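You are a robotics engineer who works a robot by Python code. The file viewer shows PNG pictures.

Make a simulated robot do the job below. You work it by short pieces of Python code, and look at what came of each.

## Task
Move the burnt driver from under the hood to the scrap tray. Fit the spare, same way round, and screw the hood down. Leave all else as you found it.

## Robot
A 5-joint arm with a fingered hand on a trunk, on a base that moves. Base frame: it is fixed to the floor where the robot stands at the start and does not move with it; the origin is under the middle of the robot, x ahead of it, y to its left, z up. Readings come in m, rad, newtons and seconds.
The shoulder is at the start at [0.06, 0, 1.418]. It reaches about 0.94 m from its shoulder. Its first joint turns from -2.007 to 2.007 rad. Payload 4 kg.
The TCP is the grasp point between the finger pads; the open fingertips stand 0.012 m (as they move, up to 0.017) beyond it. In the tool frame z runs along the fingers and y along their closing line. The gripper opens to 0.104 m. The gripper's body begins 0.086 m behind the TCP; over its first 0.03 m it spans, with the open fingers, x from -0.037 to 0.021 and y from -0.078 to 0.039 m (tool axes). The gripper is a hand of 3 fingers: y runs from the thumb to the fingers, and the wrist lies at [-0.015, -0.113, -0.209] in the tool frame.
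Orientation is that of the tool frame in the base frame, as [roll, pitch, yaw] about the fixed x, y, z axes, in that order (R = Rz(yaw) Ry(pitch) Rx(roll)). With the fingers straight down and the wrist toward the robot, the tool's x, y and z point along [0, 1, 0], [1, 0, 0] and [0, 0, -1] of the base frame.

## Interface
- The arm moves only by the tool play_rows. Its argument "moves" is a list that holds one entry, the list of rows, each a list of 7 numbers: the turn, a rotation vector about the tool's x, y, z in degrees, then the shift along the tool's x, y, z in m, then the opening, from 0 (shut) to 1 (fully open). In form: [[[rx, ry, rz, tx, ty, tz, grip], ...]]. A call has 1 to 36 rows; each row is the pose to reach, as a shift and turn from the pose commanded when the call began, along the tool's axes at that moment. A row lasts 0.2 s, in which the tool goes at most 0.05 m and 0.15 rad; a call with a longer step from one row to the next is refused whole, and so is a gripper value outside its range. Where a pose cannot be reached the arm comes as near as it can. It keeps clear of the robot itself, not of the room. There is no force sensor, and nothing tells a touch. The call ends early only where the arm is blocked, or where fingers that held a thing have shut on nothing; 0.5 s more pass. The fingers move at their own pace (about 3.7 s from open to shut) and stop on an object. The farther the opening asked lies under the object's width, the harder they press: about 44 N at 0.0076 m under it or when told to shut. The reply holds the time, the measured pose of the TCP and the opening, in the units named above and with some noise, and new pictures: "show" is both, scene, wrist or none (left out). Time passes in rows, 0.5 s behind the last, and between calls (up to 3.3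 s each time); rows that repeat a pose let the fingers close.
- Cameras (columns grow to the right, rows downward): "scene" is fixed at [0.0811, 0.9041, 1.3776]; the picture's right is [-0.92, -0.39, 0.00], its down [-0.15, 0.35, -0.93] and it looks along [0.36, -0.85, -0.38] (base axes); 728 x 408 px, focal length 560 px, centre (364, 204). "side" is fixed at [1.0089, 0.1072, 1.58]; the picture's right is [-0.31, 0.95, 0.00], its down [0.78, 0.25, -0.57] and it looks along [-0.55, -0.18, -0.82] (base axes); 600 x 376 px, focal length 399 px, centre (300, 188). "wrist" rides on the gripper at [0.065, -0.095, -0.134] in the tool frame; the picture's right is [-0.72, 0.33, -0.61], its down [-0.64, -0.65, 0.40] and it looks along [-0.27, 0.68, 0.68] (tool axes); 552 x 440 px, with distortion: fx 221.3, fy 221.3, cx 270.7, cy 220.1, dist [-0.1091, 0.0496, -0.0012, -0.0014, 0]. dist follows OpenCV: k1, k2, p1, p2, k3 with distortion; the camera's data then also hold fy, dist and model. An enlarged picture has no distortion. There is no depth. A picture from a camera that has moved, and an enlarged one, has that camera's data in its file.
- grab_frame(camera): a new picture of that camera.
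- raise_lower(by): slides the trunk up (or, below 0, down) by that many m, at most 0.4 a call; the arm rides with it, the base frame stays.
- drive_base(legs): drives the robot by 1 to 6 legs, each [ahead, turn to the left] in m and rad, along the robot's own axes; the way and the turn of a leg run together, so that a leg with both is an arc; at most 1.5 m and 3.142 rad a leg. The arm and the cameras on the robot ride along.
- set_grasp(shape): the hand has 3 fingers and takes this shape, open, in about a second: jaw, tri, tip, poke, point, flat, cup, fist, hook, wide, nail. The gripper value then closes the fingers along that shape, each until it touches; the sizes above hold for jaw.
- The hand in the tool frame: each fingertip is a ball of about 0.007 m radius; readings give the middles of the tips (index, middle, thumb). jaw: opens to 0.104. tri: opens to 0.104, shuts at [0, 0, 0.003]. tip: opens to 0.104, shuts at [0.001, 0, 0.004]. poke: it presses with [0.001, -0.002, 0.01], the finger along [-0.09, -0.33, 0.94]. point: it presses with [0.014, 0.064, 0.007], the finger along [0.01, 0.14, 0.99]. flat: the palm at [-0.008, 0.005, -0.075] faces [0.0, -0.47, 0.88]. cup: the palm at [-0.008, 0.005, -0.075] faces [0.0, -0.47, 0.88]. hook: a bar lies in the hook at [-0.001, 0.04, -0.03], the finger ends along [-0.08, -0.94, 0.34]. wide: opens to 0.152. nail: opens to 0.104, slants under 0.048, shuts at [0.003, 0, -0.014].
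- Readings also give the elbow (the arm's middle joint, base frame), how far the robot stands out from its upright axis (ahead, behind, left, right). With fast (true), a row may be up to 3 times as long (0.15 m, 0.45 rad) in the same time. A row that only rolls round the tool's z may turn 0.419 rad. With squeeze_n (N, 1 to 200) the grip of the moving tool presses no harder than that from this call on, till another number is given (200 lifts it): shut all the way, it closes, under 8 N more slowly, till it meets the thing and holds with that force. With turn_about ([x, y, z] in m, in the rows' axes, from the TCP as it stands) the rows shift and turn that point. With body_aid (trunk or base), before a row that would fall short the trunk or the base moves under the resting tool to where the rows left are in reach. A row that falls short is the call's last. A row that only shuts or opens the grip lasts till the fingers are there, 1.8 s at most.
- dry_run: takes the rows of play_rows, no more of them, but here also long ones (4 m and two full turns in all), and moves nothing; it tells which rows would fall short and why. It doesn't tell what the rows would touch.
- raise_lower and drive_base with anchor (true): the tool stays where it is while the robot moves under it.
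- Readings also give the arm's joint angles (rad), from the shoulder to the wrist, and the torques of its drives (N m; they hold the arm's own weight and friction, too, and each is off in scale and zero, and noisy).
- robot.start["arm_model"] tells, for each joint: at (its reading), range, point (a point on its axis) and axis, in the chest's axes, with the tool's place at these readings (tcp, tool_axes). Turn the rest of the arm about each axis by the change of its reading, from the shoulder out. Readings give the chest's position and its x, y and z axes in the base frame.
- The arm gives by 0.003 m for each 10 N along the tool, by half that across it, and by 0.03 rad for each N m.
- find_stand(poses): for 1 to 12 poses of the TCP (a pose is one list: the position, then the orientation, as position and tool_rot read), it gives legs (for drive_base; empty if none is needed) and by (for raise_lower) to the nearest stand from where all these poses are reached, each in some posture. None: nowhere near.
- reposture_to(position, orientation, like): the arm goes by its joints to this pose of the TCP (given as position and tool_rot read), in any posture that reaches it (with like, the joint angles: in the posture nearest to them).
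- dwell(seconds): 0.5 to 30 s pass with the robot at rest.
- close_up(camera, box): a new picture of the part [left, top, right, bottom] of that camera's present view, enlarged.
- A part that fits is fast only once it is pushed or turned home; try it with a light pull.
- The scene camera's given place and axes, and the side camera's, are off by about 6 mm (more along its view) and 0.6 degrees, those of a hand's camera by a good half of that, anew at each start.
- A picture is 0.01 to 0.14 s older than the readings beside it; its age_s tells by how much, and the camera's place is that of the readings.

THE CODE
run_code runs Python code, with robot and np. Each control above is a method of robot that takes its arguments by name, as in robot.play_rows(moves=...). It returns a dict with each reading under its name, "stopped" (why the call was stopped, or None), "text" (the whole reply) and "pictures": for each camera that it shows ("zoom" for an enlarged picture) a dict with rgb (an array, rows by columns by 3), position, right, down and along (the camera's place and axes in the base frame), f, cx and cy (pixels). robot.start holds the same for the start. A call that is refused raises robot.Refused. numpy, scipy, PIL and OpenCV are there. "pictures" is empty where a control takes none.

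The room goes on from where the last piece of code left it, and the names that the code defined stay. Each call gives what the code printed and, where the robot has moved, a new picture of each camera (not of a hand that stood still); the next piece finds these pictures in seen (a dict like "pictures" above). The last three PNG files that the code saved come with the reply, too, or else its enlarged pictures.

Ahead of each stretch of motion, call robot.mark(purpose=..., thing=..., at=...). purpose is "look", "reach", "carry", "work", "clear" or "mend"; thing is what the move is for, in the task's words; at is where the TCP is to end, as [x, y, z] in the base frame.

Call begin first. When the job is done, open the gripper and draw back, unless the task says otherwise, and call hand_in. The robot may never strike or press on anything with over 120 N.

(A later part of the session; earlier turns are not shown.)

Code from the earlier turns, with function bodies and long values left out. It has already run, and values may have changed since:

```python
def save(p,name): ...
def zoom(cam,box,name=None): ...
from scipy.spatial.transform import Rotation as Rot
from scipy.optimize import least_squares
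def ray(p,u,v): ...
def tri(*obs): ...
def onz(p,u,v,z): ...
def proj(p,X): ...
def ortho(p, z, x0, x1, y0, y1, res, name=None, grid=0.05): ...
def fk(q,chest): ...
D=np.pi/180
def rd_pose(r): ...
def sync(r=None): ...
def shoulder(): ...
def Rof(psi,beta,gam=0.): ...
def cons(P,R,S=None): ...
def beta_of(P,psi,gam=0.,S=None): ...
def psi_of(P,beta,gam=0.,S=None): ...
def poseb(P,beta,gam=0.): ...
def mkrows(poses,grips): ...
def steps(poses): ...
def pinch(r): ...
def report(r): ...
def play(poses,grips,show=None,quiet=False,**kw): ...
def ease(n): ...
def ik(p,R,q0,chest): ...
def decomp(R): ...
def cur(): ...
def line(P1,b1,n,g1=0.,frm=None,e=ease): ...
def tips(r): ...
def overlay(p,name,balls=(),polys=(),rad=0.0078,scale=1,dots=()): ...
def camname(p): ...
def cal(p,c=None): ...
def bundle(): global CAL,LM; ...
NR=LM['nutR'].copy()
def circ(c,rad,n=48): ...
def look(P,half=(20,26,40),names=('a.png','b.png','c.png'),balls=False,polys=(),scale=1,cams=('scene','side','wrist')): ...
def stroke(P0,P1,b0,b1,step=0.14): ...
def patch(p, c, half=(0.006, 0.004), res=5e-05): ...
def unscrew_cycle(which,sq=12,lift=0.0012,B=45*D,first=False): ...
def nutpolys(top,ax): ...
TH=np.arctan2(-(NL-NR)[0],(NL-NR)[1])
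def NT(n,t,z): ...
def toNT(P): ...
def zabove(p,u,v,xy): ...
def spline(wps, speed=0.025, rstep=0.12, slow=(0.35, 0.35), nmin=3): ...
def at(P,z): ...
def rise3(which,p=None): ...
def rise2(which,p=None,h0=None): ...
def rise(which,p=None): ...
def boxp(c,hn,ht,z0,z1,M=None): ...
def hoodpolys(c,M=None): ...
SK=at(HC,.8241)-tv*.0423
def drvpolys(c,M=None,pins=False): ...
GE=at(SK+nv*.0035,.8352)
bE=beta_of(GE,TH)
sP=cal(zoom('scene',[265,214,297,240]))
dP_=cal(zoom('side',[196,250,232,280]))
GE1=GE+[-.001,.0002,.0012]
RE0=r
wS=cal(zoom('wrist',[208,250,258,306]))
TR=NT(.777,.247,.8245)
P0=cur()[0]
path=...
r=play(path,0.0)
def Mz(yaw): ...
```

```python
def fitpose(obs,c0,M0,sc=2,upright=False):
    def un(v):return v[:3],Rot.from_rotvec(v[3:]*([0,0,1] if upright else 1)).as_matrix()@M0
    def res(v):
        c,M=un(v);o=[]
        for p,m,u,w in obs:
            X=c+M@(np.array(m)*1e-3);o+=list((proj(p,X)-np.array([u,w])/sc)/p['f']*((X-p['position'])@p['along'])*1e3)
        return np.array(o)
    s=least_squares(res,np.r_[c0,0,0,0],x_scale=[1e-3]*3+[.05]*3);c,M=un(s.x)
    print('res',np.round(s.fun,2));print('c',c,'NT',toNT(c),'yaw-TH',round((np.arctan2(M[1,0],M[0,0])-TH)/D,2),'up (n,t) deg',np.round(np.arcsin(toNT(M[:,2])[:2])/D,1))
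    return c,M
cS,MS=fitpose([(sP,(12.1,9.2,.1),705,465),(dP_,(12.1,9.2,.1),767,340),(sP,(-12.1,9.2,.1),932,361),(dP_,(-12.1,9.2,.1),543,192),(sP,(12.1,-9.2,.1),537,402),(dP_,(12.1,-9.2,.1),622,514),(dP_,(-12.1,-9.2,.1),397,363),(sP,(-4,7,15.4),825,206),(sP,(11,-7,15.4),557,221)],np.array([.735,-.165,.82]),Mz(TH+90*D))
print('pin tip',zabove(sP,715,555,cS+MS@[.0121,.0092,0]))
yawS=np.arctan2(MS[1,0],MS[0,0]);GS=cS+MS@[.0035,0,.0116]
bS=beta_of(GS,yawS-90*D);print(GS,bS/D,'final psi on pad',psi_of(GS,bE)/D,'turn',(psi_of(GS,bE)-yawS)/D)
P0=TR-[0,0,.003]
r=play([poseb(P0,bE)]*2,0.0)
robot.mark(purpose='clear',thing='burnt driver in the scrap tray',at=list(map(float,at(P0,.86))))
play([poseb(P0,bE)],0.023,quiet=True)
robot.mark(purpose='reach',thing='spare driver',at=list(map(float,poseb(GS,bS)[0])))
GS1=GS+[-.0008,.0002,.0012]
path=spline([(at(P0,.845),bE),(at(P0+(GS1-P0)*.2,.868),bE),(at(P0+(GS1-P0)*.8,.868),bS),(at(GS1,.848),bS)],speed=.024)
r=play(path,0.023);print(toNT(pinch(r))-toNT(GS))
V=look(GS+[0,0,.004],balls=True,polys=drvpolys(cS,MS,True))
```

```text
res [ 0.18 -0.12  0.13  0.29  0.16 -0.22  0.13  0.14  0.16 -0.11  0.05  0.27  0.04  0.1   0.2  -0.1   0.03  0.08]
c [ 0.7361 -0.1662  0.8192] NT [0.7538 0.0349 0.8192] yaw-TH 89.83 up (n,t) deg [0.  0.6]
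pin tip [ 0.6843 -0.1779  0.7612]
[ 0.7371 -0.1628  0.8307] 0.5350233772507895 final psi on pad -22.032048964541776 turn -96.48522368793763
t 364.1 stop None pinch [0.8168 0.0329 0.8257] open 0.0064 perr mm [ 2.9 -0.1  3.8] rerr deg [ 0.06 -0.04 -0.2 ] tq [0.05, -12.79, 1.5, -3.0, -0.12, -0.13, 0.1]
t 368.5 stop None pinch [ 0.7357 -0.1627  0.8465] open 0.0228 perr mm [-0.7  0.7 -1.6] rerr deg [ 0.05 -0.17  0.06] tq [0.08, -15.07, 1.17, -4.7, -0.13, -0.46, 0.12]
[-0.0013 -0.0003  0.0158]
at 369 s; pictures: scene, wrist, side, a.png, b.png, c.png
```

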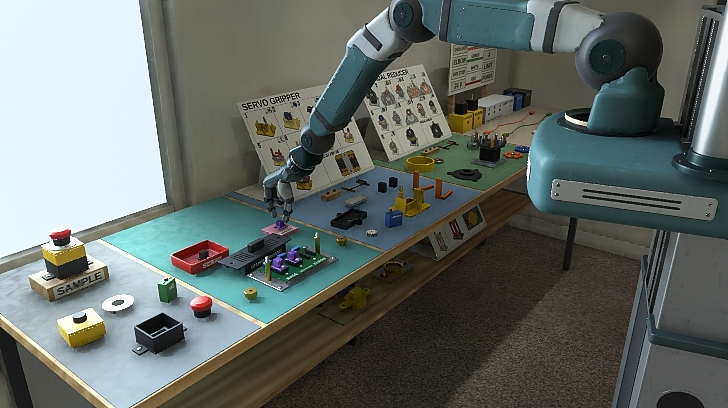

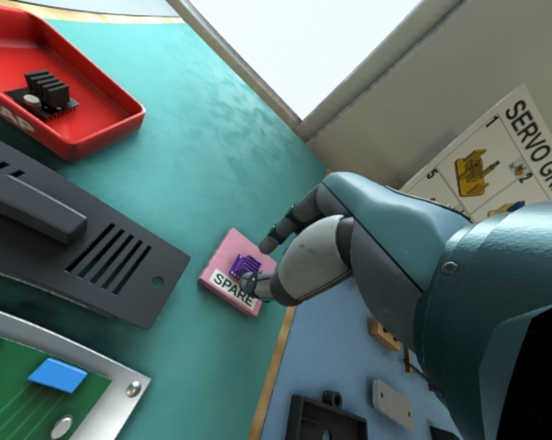

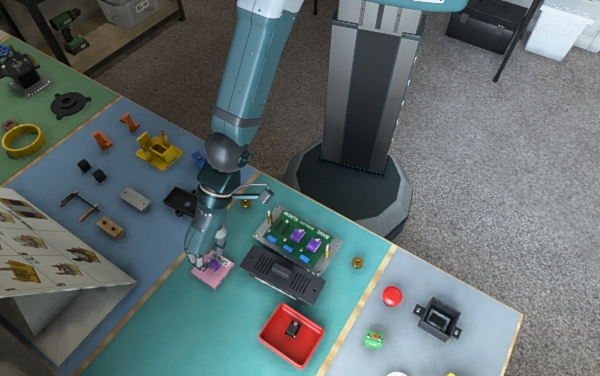

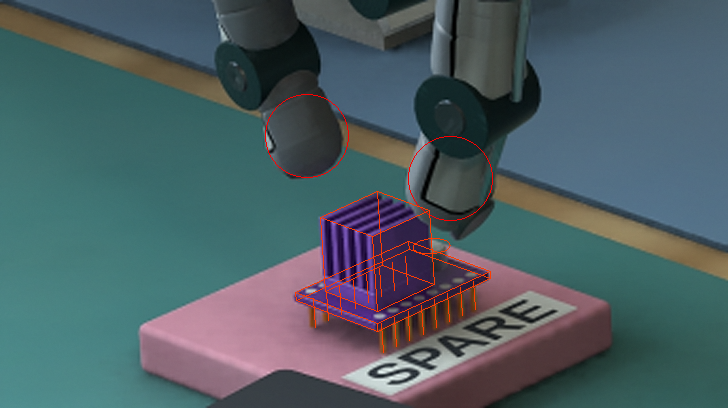

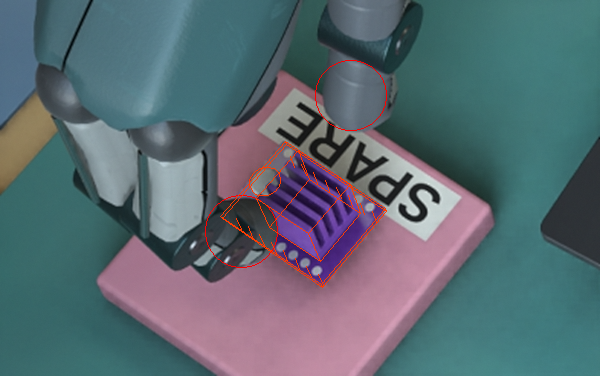

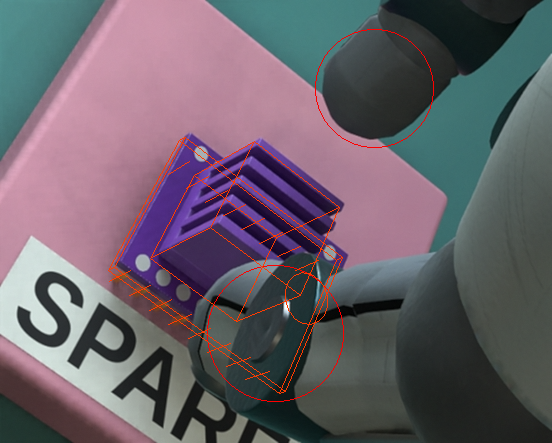

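```python
GS1=GS+[0,0,.0022]
r=play([poseb(at(GS1,z),bS) for z in (.844,.839,.835,GS1[2],GS1[2])],[.023,.023,.023,.019,.019]);print(toNT(pinch(r))-toNT(GS),r['fingertips'])
r=play([poseb(GS1,bS)]*2,0.0,squeeze_n=4);print(r['fingertips'],toNT(pinch(r))-toNT(GS));RS0=r
V=look(GS-[0,0,.004],polys=drvpolys(cS,MS,False))
```

```text
t 370.0 stop None pinch [ 0.7382 -0.1619  0.832 ] open 0.0185 perr mm [ 1.6  0.6 -0.9] rerr deg [ 0.05 -0.17  0.02] tq [0.0, -15.18, 1.1, -4.25, -0.2, -0.57, 0.17]
[0.0009 0.0011 0.0013] [[0.0009, 0.0166, 0.0037], [-0.0095, -0.0041, -0.0486], [0.0005, -0.0186, 0.0033]]
t 371.3 stop None pinch [ 0.7356 -0.1616  0.8307] open 0.01 perr mm [ 0.1  0.6 -2.4] rerr deg [ 0.05 -0.17  0.01] tq [0.18, -15.6, 1.24, -4.55, -0.15, -0.57, 0.16]
[[0.0007, 0.0103, 0.0042], [-0.009, -0.0033, -0.0519], [0.0007, -0.0147, 0.0024]] [-0.0018  0.0007 -0.    ]
at 371 s; pictures: scene, wrist, side, a.png, b.png, c.png
```

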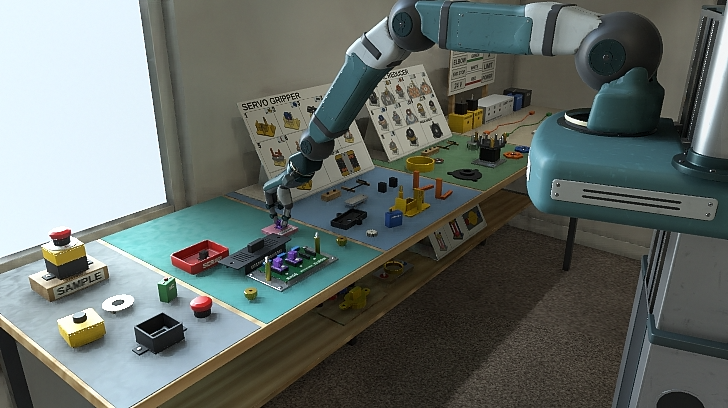

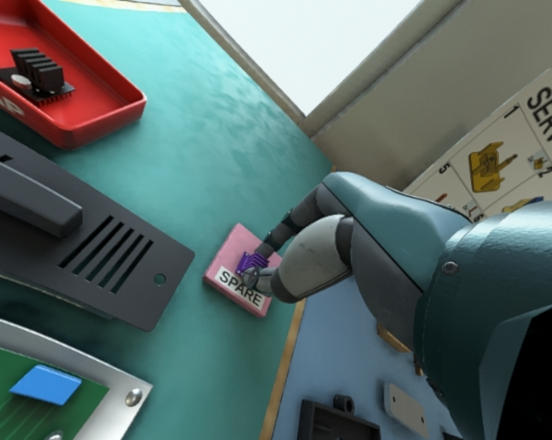

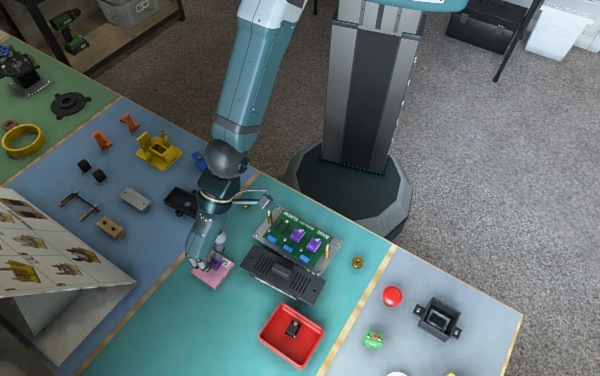

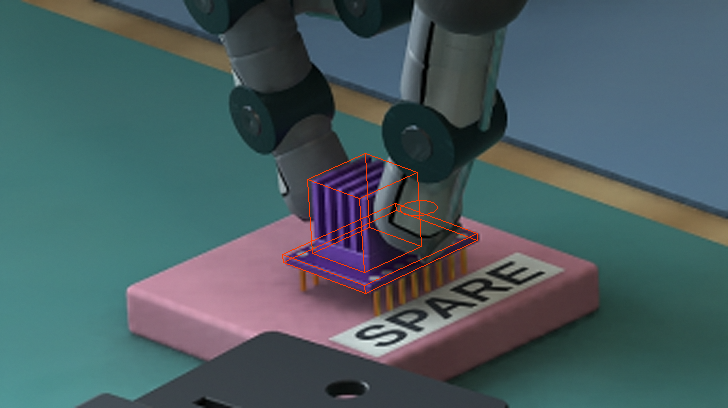

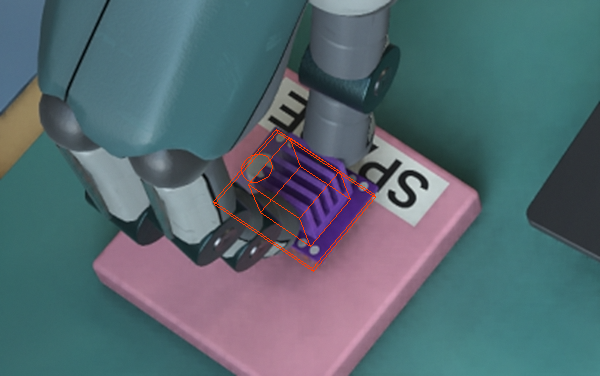

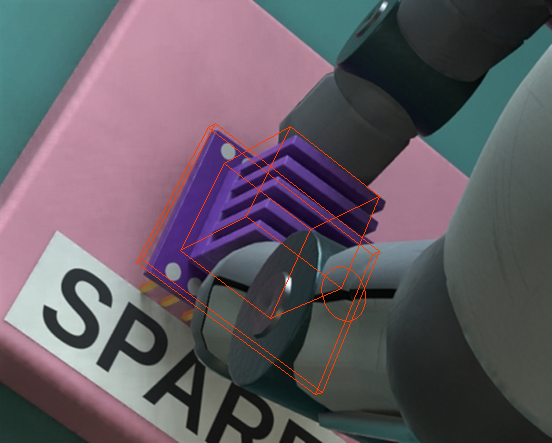

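```python
robot.mark(purpose='work',thing='spare driver: turn it on its pad, trimmer toward the robot',at=list(map(float,poseb(GS1,50*D)[0])))
P1=GS1-[0,0,.0017]
r=play(stroke(GS1-[0,0,.0003],P1,bS,22*D,0.12),0.0);print(r['fingertips'],(psi_of(P1,22*D)-psi_of(GS1,bS))/D)
def spare_pred(r,yaw):
    M=Mz(yaw);c=at(pinch(r),.8192)-M[:,0]*.0035;return c,M
V=look(GS-[0,0,.004],polys=drvpolys(*spare_pred(r,psi_of(P1,22*D)+90*D)))
```

```text
t 372.9 stop None pinch [ 0.7368 -0.1625  0.8308] open 0.0089 perr mm [ 0.5 -0.1 -0.1] rerr deg [-0.06 -0.06  0.01] tq [-0.09, -13.64, 1.29, -3.62, -0.17, -0.33, 0.11]
[[0.0009, 0.0113, 0.0036], [-0.0082, -0.0027, -0.0561], [-0.0004, -0.014, 0.0038]] -27.191966039326363
at 373 s; pictures: scene, wrist, side, a.png, b.png, c.png
```

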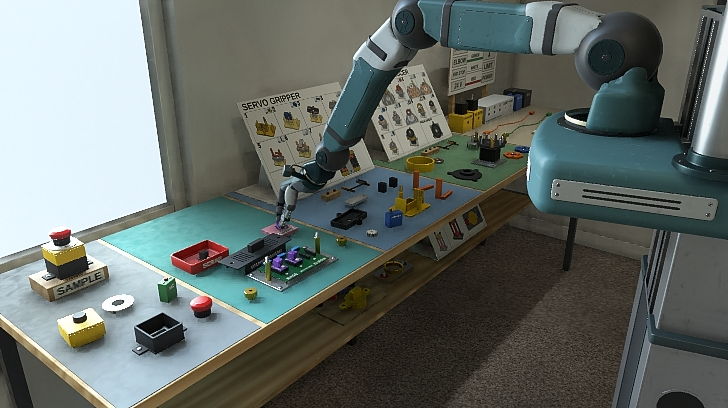

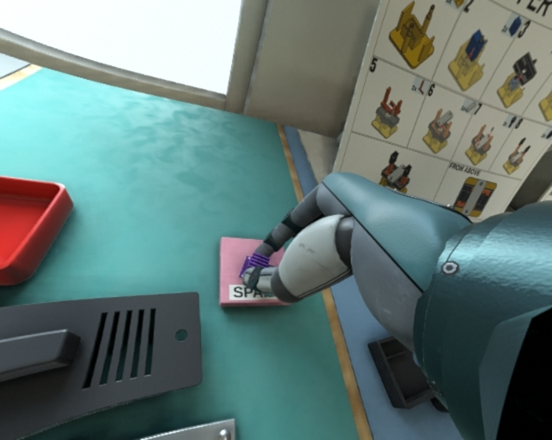

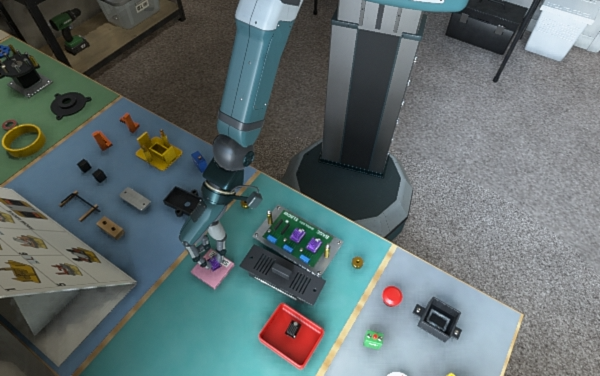

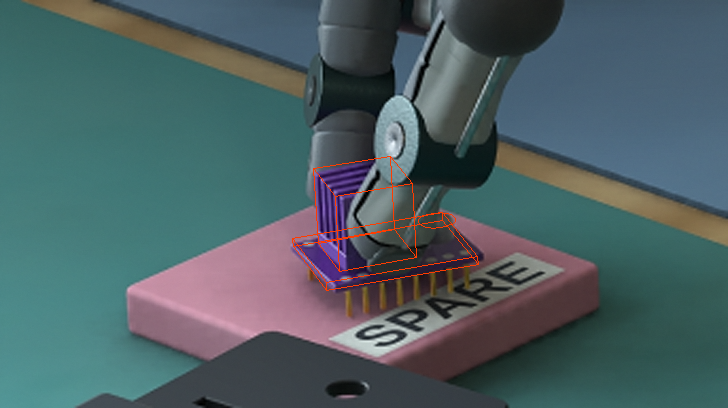

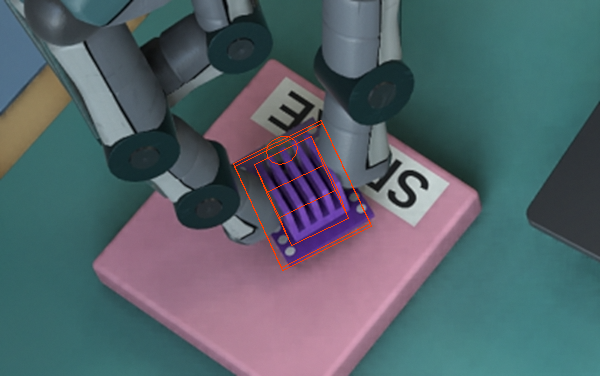

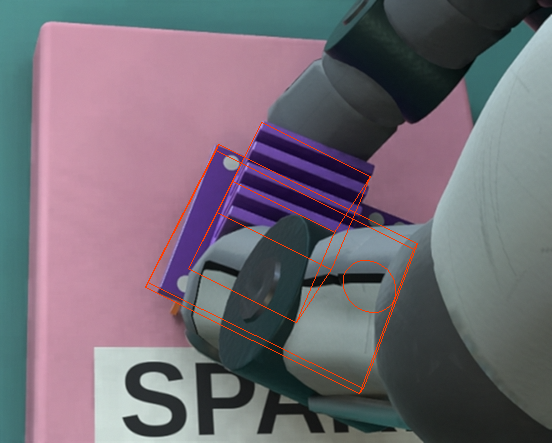

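```python
r=play(stroke(P1,P1,22*D,54*D,0.12),0.0);print(r['fingertips'],(psi_of(P1,54*D)-psi_of(GS1,bS))/D)
V=look(GS-[0,0,.004],half=(16,20,40),scale=2)
```

```text
t 374.7 stop None pinch [ 0.7369 -0.1612  0.8298] open 0.0088 perr mm [ 0.3  0.8 -1. ] rerr deg [0.1  0.14 0.1 ] tq [0.15, -14.29, 1.32, -3.16, -0.21, -0.63, 0.05]
[[0.0009, 0.0113, 0.0036], [-0.0082, -0.0027, -0.0561], [-0.0004, -0.014, 0.0038]] -48.35510460648643
at 375 s; pictures: scene, wrist, side, a.png, b.png, c.png
```

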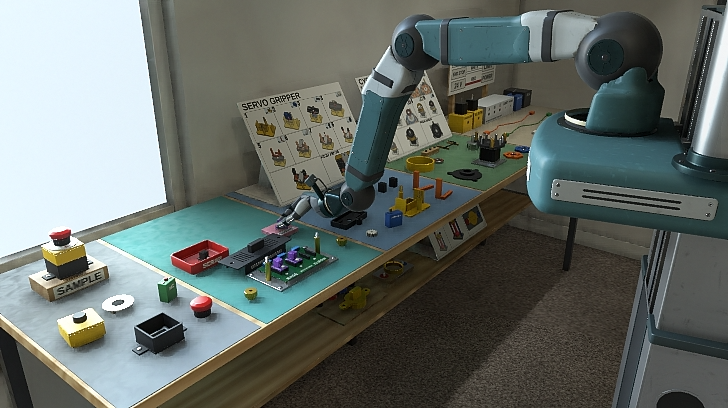

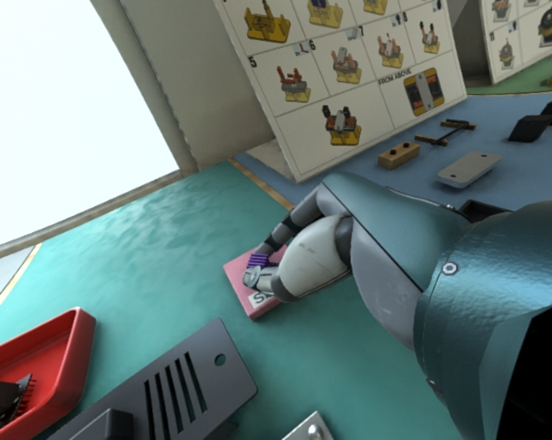

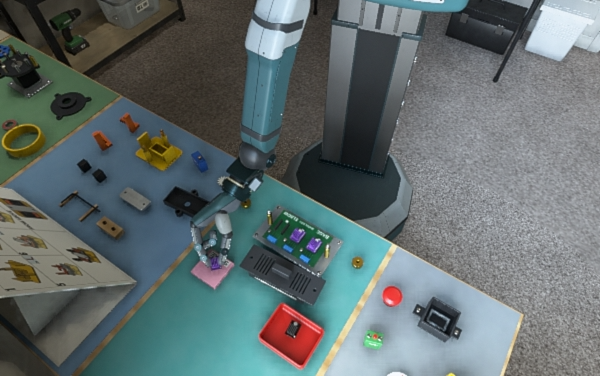

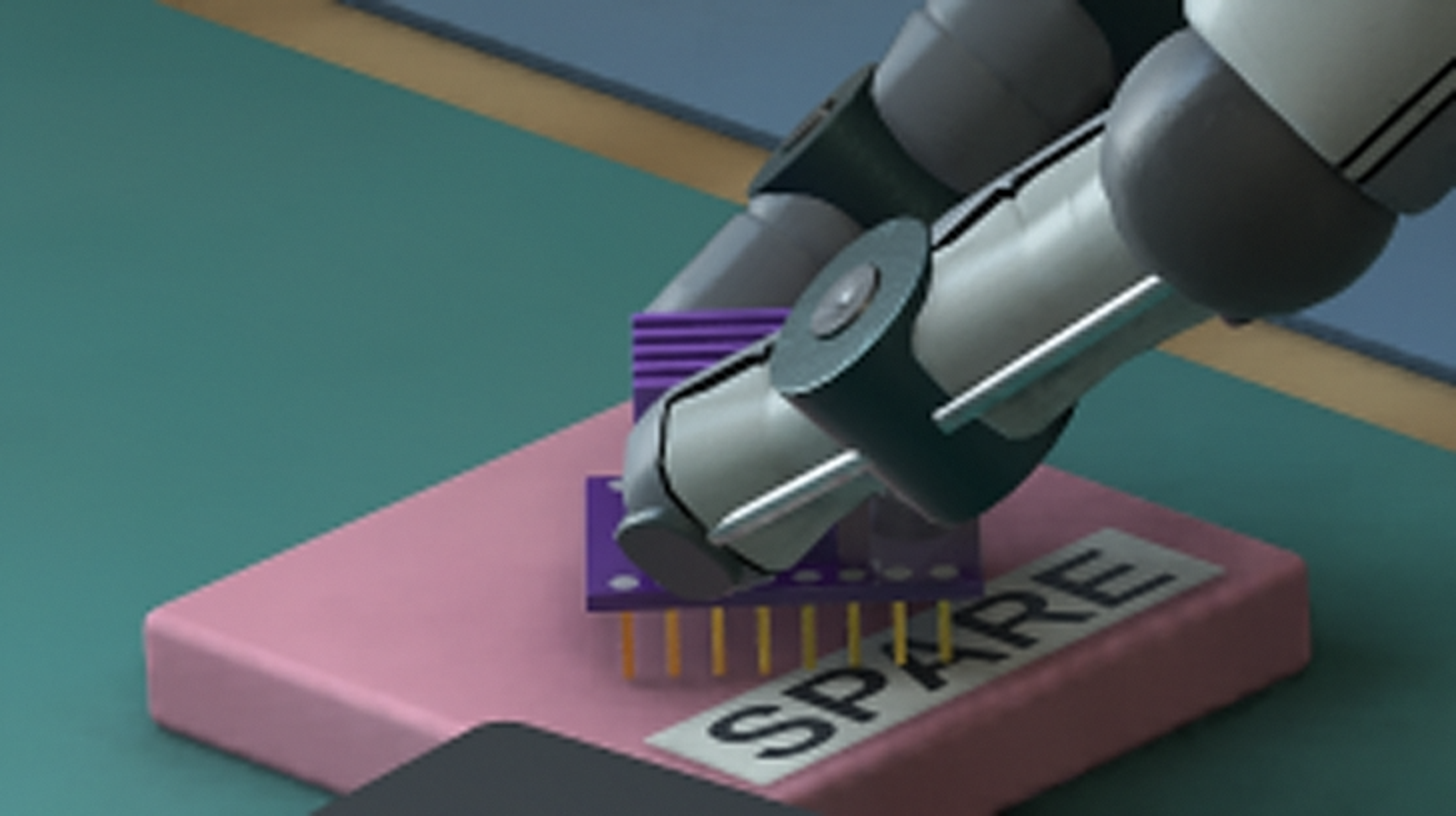

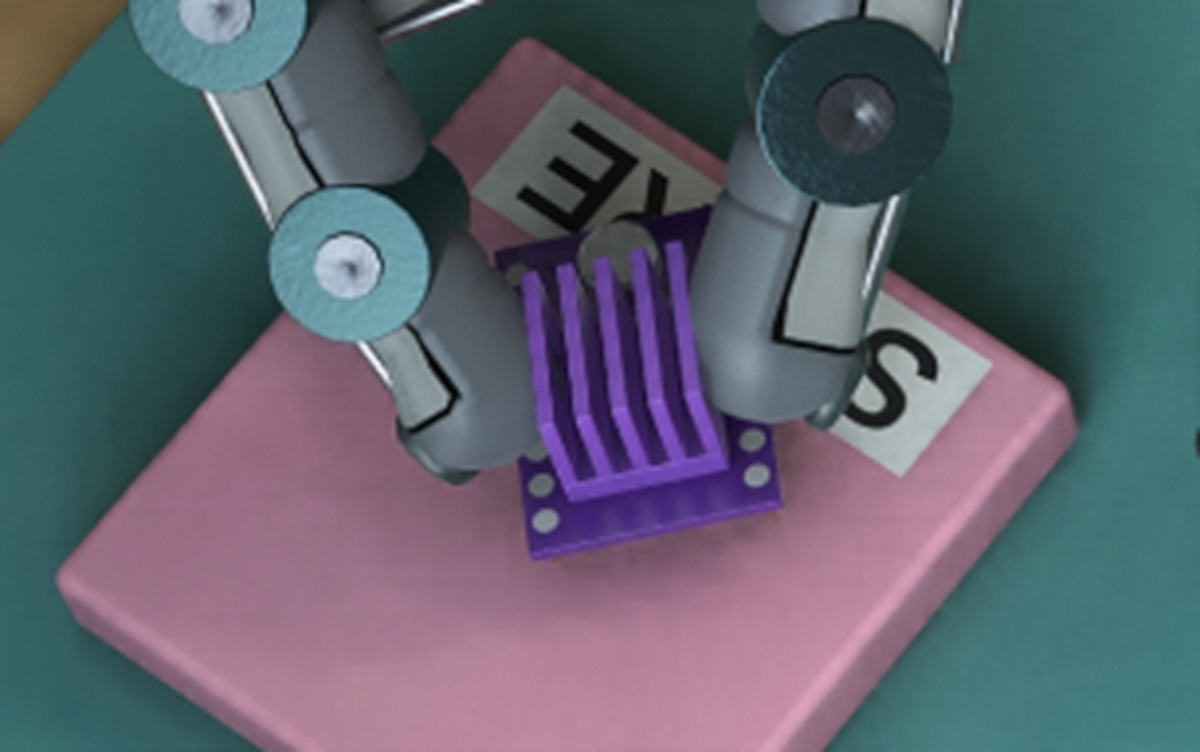

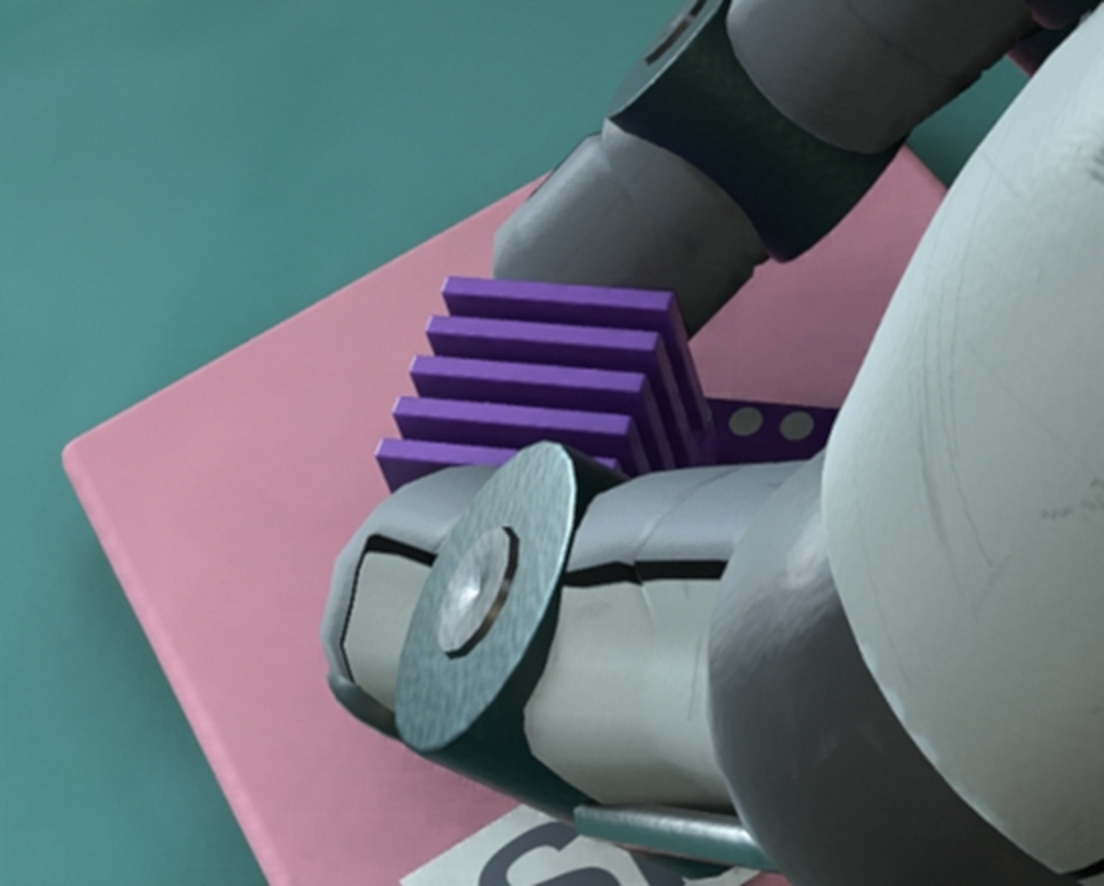

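```python
s_,d_=V['scene'],V['side']
cS,MS=fitpose([(s_,(12.1,9.2,.1),623,583),(s_,(-12.1,9.2,.1),944,571),(d_,(12.1,9.2,.1),757,475),(d_,(12.1,-9.2,.1),545,521),(d_,(-12.1,-9.2,.1),518,276),(s_,(11,-7,15.4),633,315),(d_,(-4,7,15.4),681,240)],cS,Mz(TH+45*D))
yawS=np.arctan2(MS[1,0],MS[0,0]);GS=at(cS+MS@[.0035,0,0],.8305)
b2=beta_of(GS,yawS);print(GS,b2/D)
P0,b0,_=cur()
GS2=GS+[0,0,.0024]
p_,R_=poseb(GS2,b2);print('camera',toNT(p_+R_@[.065,-.095,-.134]),'studR',toNT(at(NR,.86)))
```

```text
res [ 0.29 -0.11  0.22 -0.09 -0.03  0.29  0.08  0.14  0.14  0.09  0.07 -0.19  0.1   0.13]
c [ 0.7326 -0.1627  0.8194] NT [0.7495 0.0373 0.8194] yaw-TH 46.39 up (n,t) deg [-0.8 -0.9]
[ 0.7356 -0.1609  0.8305] -43.61910469840311
camera [0.5843 0.069  0.888 ] studR [0.6033 0.0709 0.86  ]
at 375 s; pictures: none, as the robot has not moved
```

```python
b2=-41.5*D
robot.mark(purpose='reach',thing='spare driver: regrip along its length for the second half of the turn',at=list(map(float,poseb(GS2,b2)[0])))
sw=stroke(P0,GS2,b0,b2,0.14);n=len(sw)
sw=[(p+np.array([0,0,.005*min(1,3*np.sin(np.pi*(i+1)/n))]),R) for i,(p,R) in enumerate(sw)]
r=play([poseb(P0,b0)]+sw,[.028]*(n-1)+[.025,.021]);print(toNT(pinch(r))-toNT(GS),r['fingertips'])
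V=look(GS-[0,0,.004],polys=drvpolys(at(cS,.8192),Mz(yawS)),balls=True)
```

```text
t 379.8 stop None pinch [ 0.7385 -0.1601  0.8325] open 0.0241 perr mm [ 2.4  0.1 -1.1] rerr deg [-0.14  0.05  0.23] tq [0.32, -14.42, 1.28, -3.53, -0.19, -0.62, 0.29]
[0.0027 0.0016 0.002 ] [[0.0009, 0.016, 0.0031], [-0.0089, -0.0041, -0.0487], [-0.0002, -0.0154, 0.0024]]
at 380 s; pictures: scene, wrist, side, a.png, b.png, c.png
```

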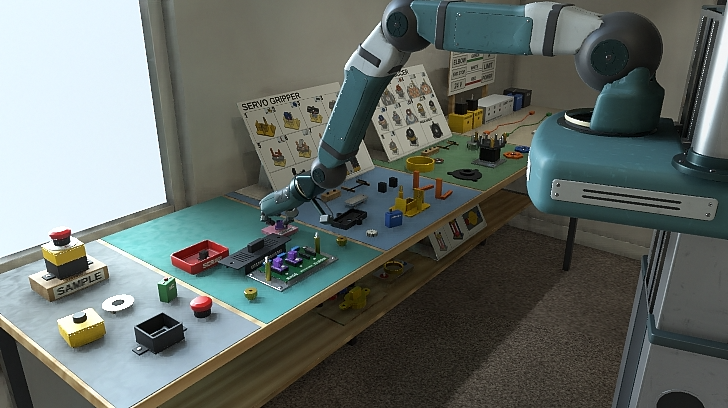

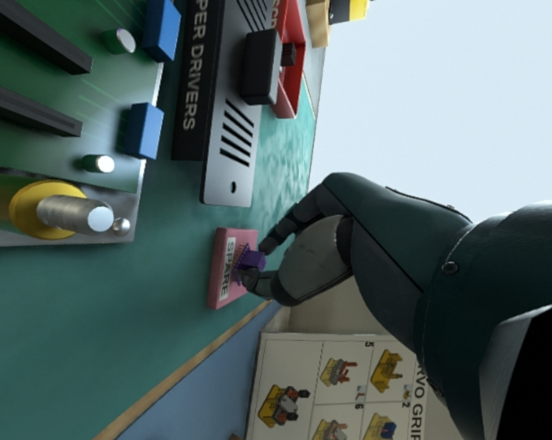

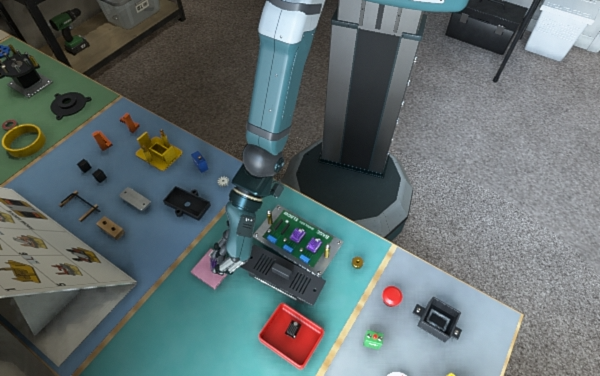

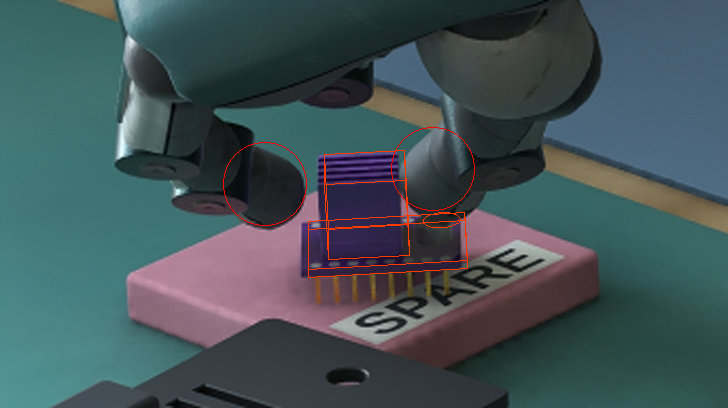

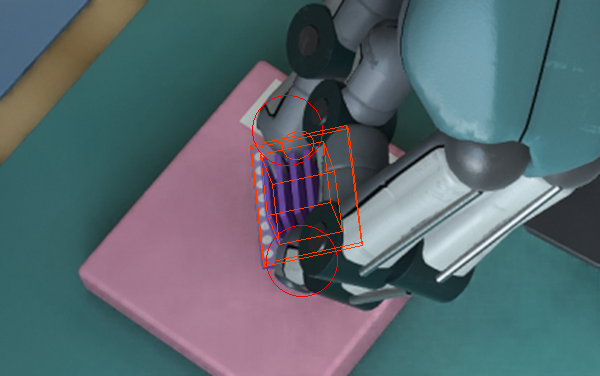

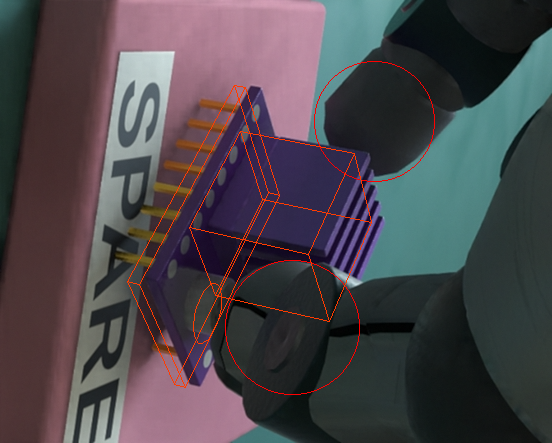

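```python
GS3=GS2+[-.0008,0,-.0014]
r=play([poseb(GS3,b2)]*3,[.021,0,0],squeeze_n=4);print(toNT(pinch(r))-toNT(GS),r['fingertips'])
Vb=look(GS-[0,0,.004],names=('d.png',None,None),cams=('scene',))
if .006<r['opening']<.015:
    robot.mark(purpose='work',thing='spare driver: turn it on its pad, trimmer toward the robot',at=list(map(float,poseb(GS3,bE)[0])))
    P1=GS3-[0,0,.0012]
    r=play(stroke(GS3-[0,0,.0005],P1,b2,-15*D,0.12),0.0);print(toNT(pinch(r))-toNT(GS),r['fingertips'])
    V=look(GS-[0,0,.004],polys=drvpolys(*spare_pred(r,psi_of(P1,-15*D))),cams=('scene','wrist'))
```

```text
t 381.4 stop None pinch [ 0.7384 -0.1592  0.8299] open 0.0146 perr mm [ 2.3  1.4 -1.8] rerr deg [-0.1  -0.03  0.21] tq [0.07, -14.63, 1.12, -3.71, -0.22, -0.71, 0.21]
[ 0.0023  0.0024 -0.0006] [[-0.0001, 0.0143, 0.0047], [-0.0096, -0.0029, -0.052], [0.0004, -0.0127, 0.0025]]
t 383.2 stop None pinch [ 0.7374 -0.1605  0.8303] open 0.0141 perr mm [ 1.5  0.4 -0.1] rerr deg [-0.05 -0.2  -0.05] tq [0.33, -14.48, 1.04, -3.86, -0.17, -0.35, 0.25]
[ 0.0017  0.0009 -0.0002] [[0.0004, 0.014, 0.0043], [-0.0091, -0.0029, -0.0538], [0.0004, -0.0127, 0.0025]]
at 383 s; pictures: scene, wrist, side, d.png, a.png, c.png
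```

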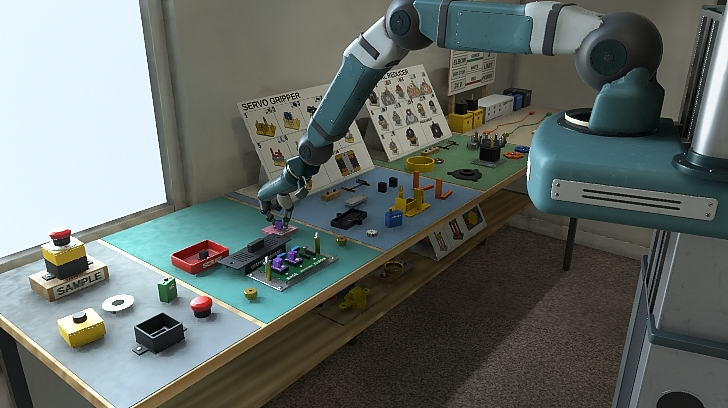

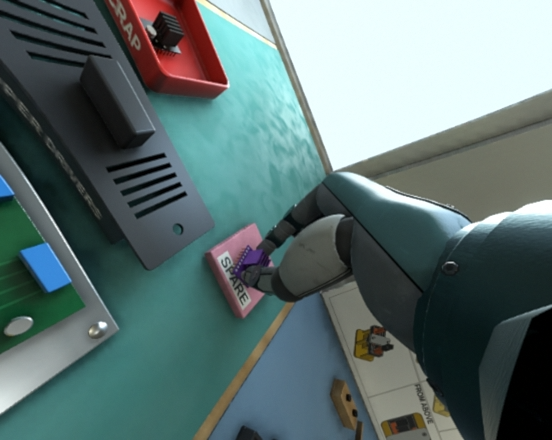

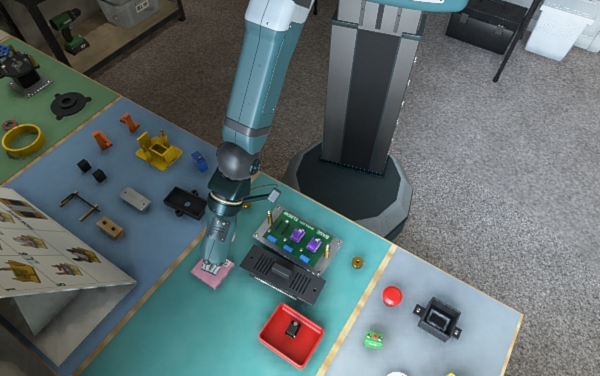

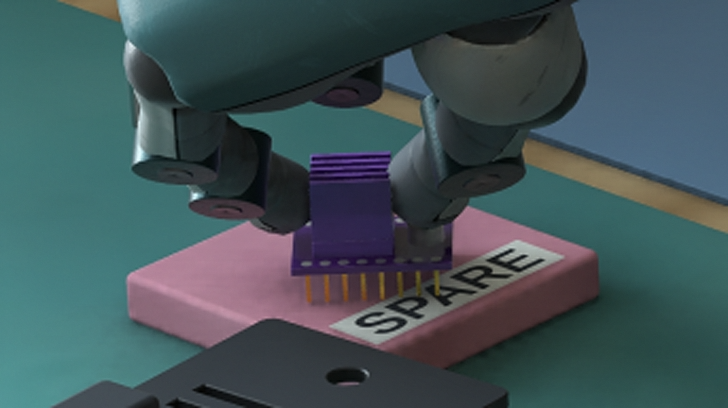

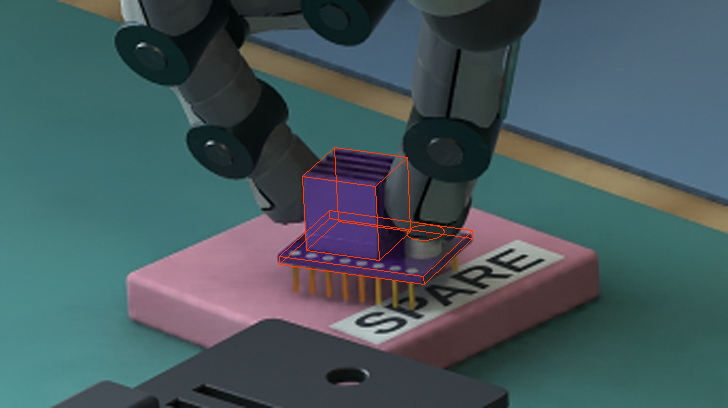

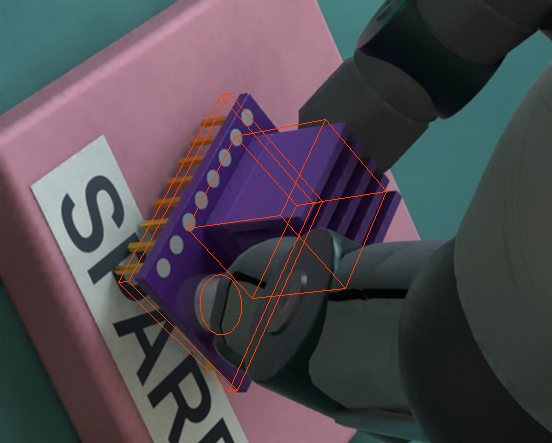

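```python
b3=bE+.5*D
r=play(stroke(P1,P1-[0,0,.0003],-15*D,b3,0.11),0.0);print(toNT(pinch(r))-toNT(GS),r['fingertips'])
yawT=TH-(psi_of(GE,b3)-psi_of(P1,b3));print((yawT-TH)/D)
V=look(GS-[0,0,.006],half=(14,20,34),scale=2)
```

```text
t 385.0 stop None pinch [ 0.7363 -0.1619  0.8309] open 0.0143 perr mm [0.7 0.1 0.6] rerr deg [ 0.01 -0.17 -0.03] tq [0.02, -14.42, 1.25, -3.21, -0.24, -0.29, 0.25]
[ 0.0009 -0.0008  0.0004] [[0.0004, 0.014, 0.0043], [-0.0091, -0.0029, -0.0538], [-0.0005, -0.0128, 0.0019]]
-6.5665126145307084
at 385 s; pictures: scene, wrist, side, a.png, b.png, c.png
```

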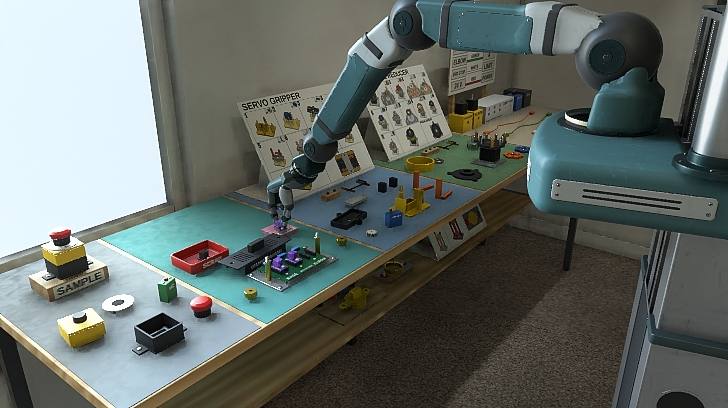

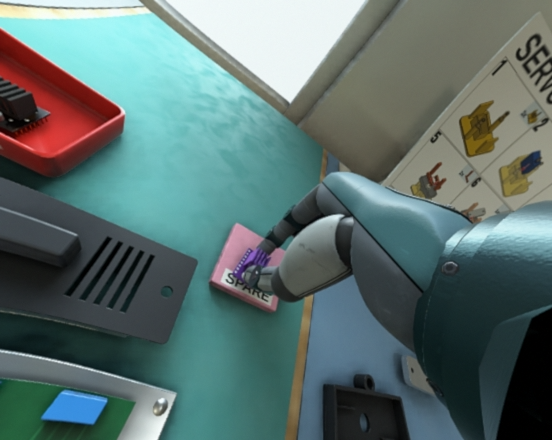

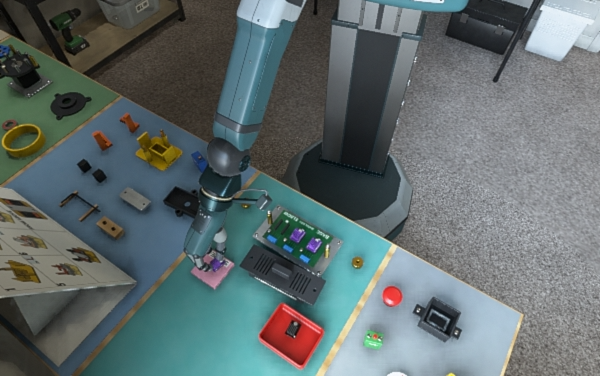

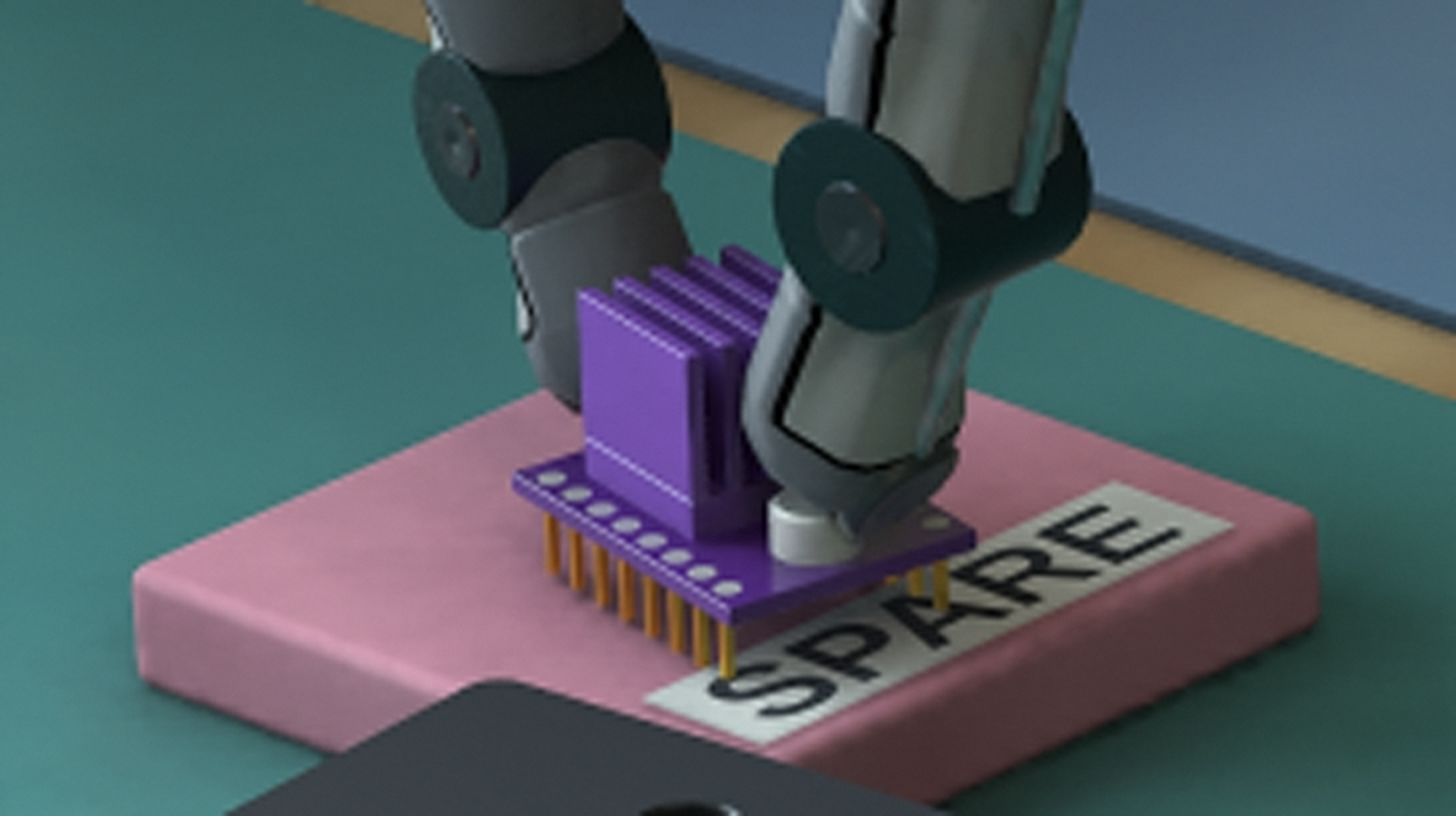

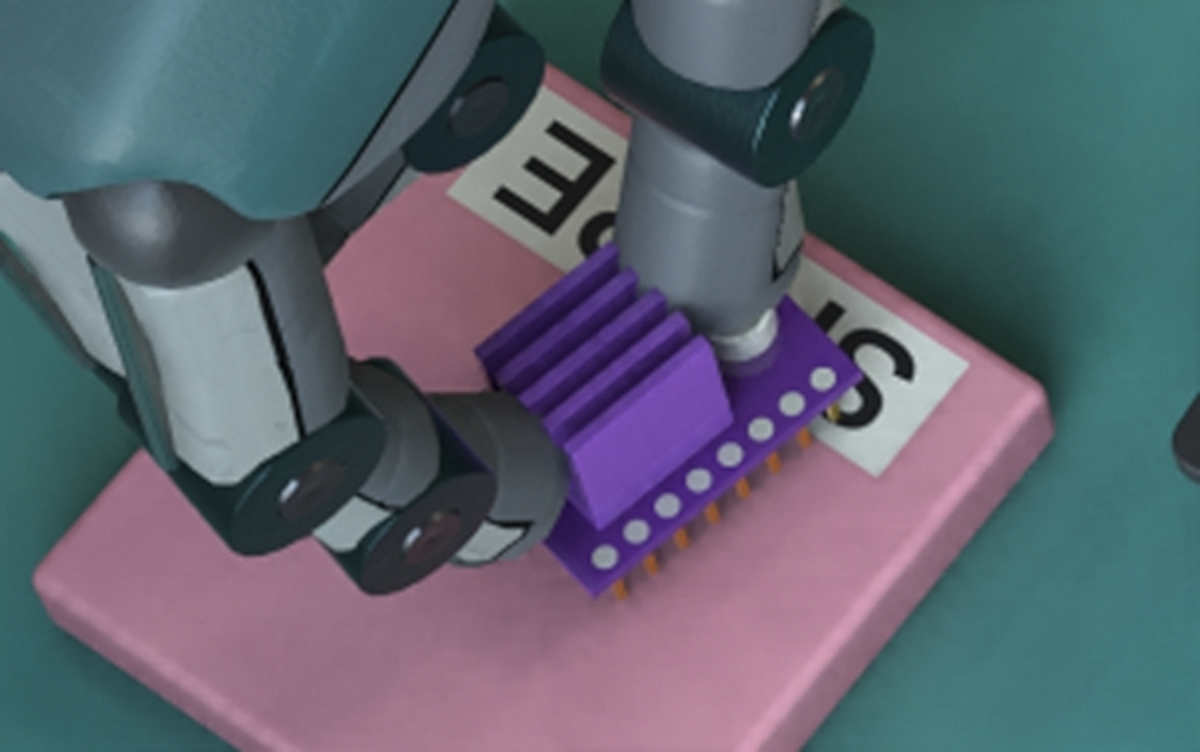

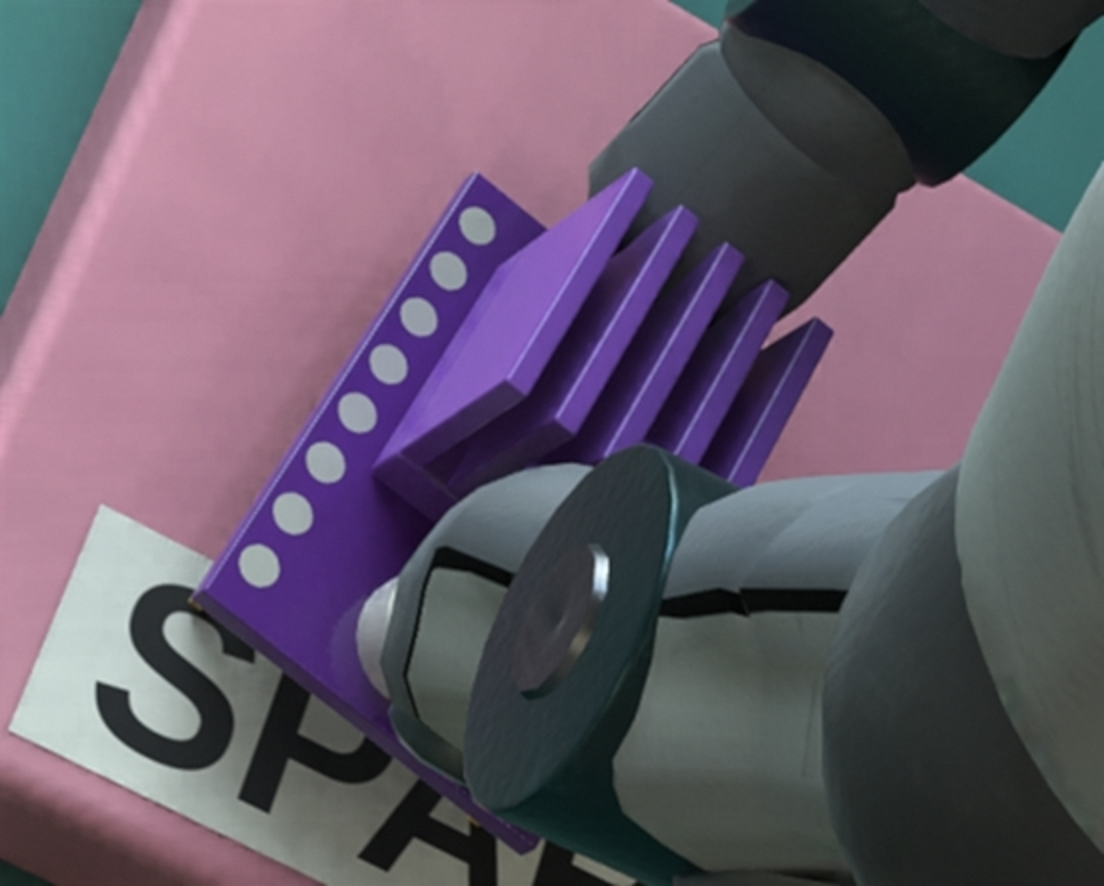

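```python
s_,d_,w_=V['scene'],V['side'],V['wrist']
cS,MS=fitpose([(s_,(12.1,9.2,.1),551,479),(s_,(-12.1,9.2,.1),728,588),(s_,(-12.1,-9.2,.1),936,522),(d_,(12.1,9.2,.1),604.5,557),(d_,(-12.1,9.2,.1),823,379),(s_,(11,7,15.4),578,294),(s_,(-4,7,15.4),686,359),(d_,(11,-7,15.4),474,351),(d_,(-4,7,15.4),708,342)],cS,Mz(TH))
cW,MW=fitpose([(w_,(12.1,9.2,.1),477.5,225.5),(w_,(-12.1,9.2,.1),259.5,566),(w_,(11,7,15.4),637,168),(w_,(-4,7,15.4),508,381),(w_,(11,-7,15.4),833,332),(w_,(-14.8,9+2,0),197,592)],cS,MS)
RS1=r
```

```text
res [ 0.26 -0.15  0.16 -0.03  0.19  0.02  0.15  0.27  0.17  0.17  0.13 -0.3   0.2  -0.14 -0.14  0.17  0.26  0.41]
c [ 0.7337 -0.1587  0.8194] NT [0.7495 0.0416 0.8194] yaw-TH -11.54 up (n,t) deg [-1.3  0.1]
res [-0.11  0.01 -0.13  0.1  -0.05 -0.05 -0.1   0.05  0.16  0.07  0.23 -0.16]
c [ 0.7338 -0.1597  0.8201] NT [0.7499 0.0406 0.8201] yaw-TH -11.56 up (n,t) deg [-1.2  0.1]
at 385 s; pictures: none, as the robot has not moved
```

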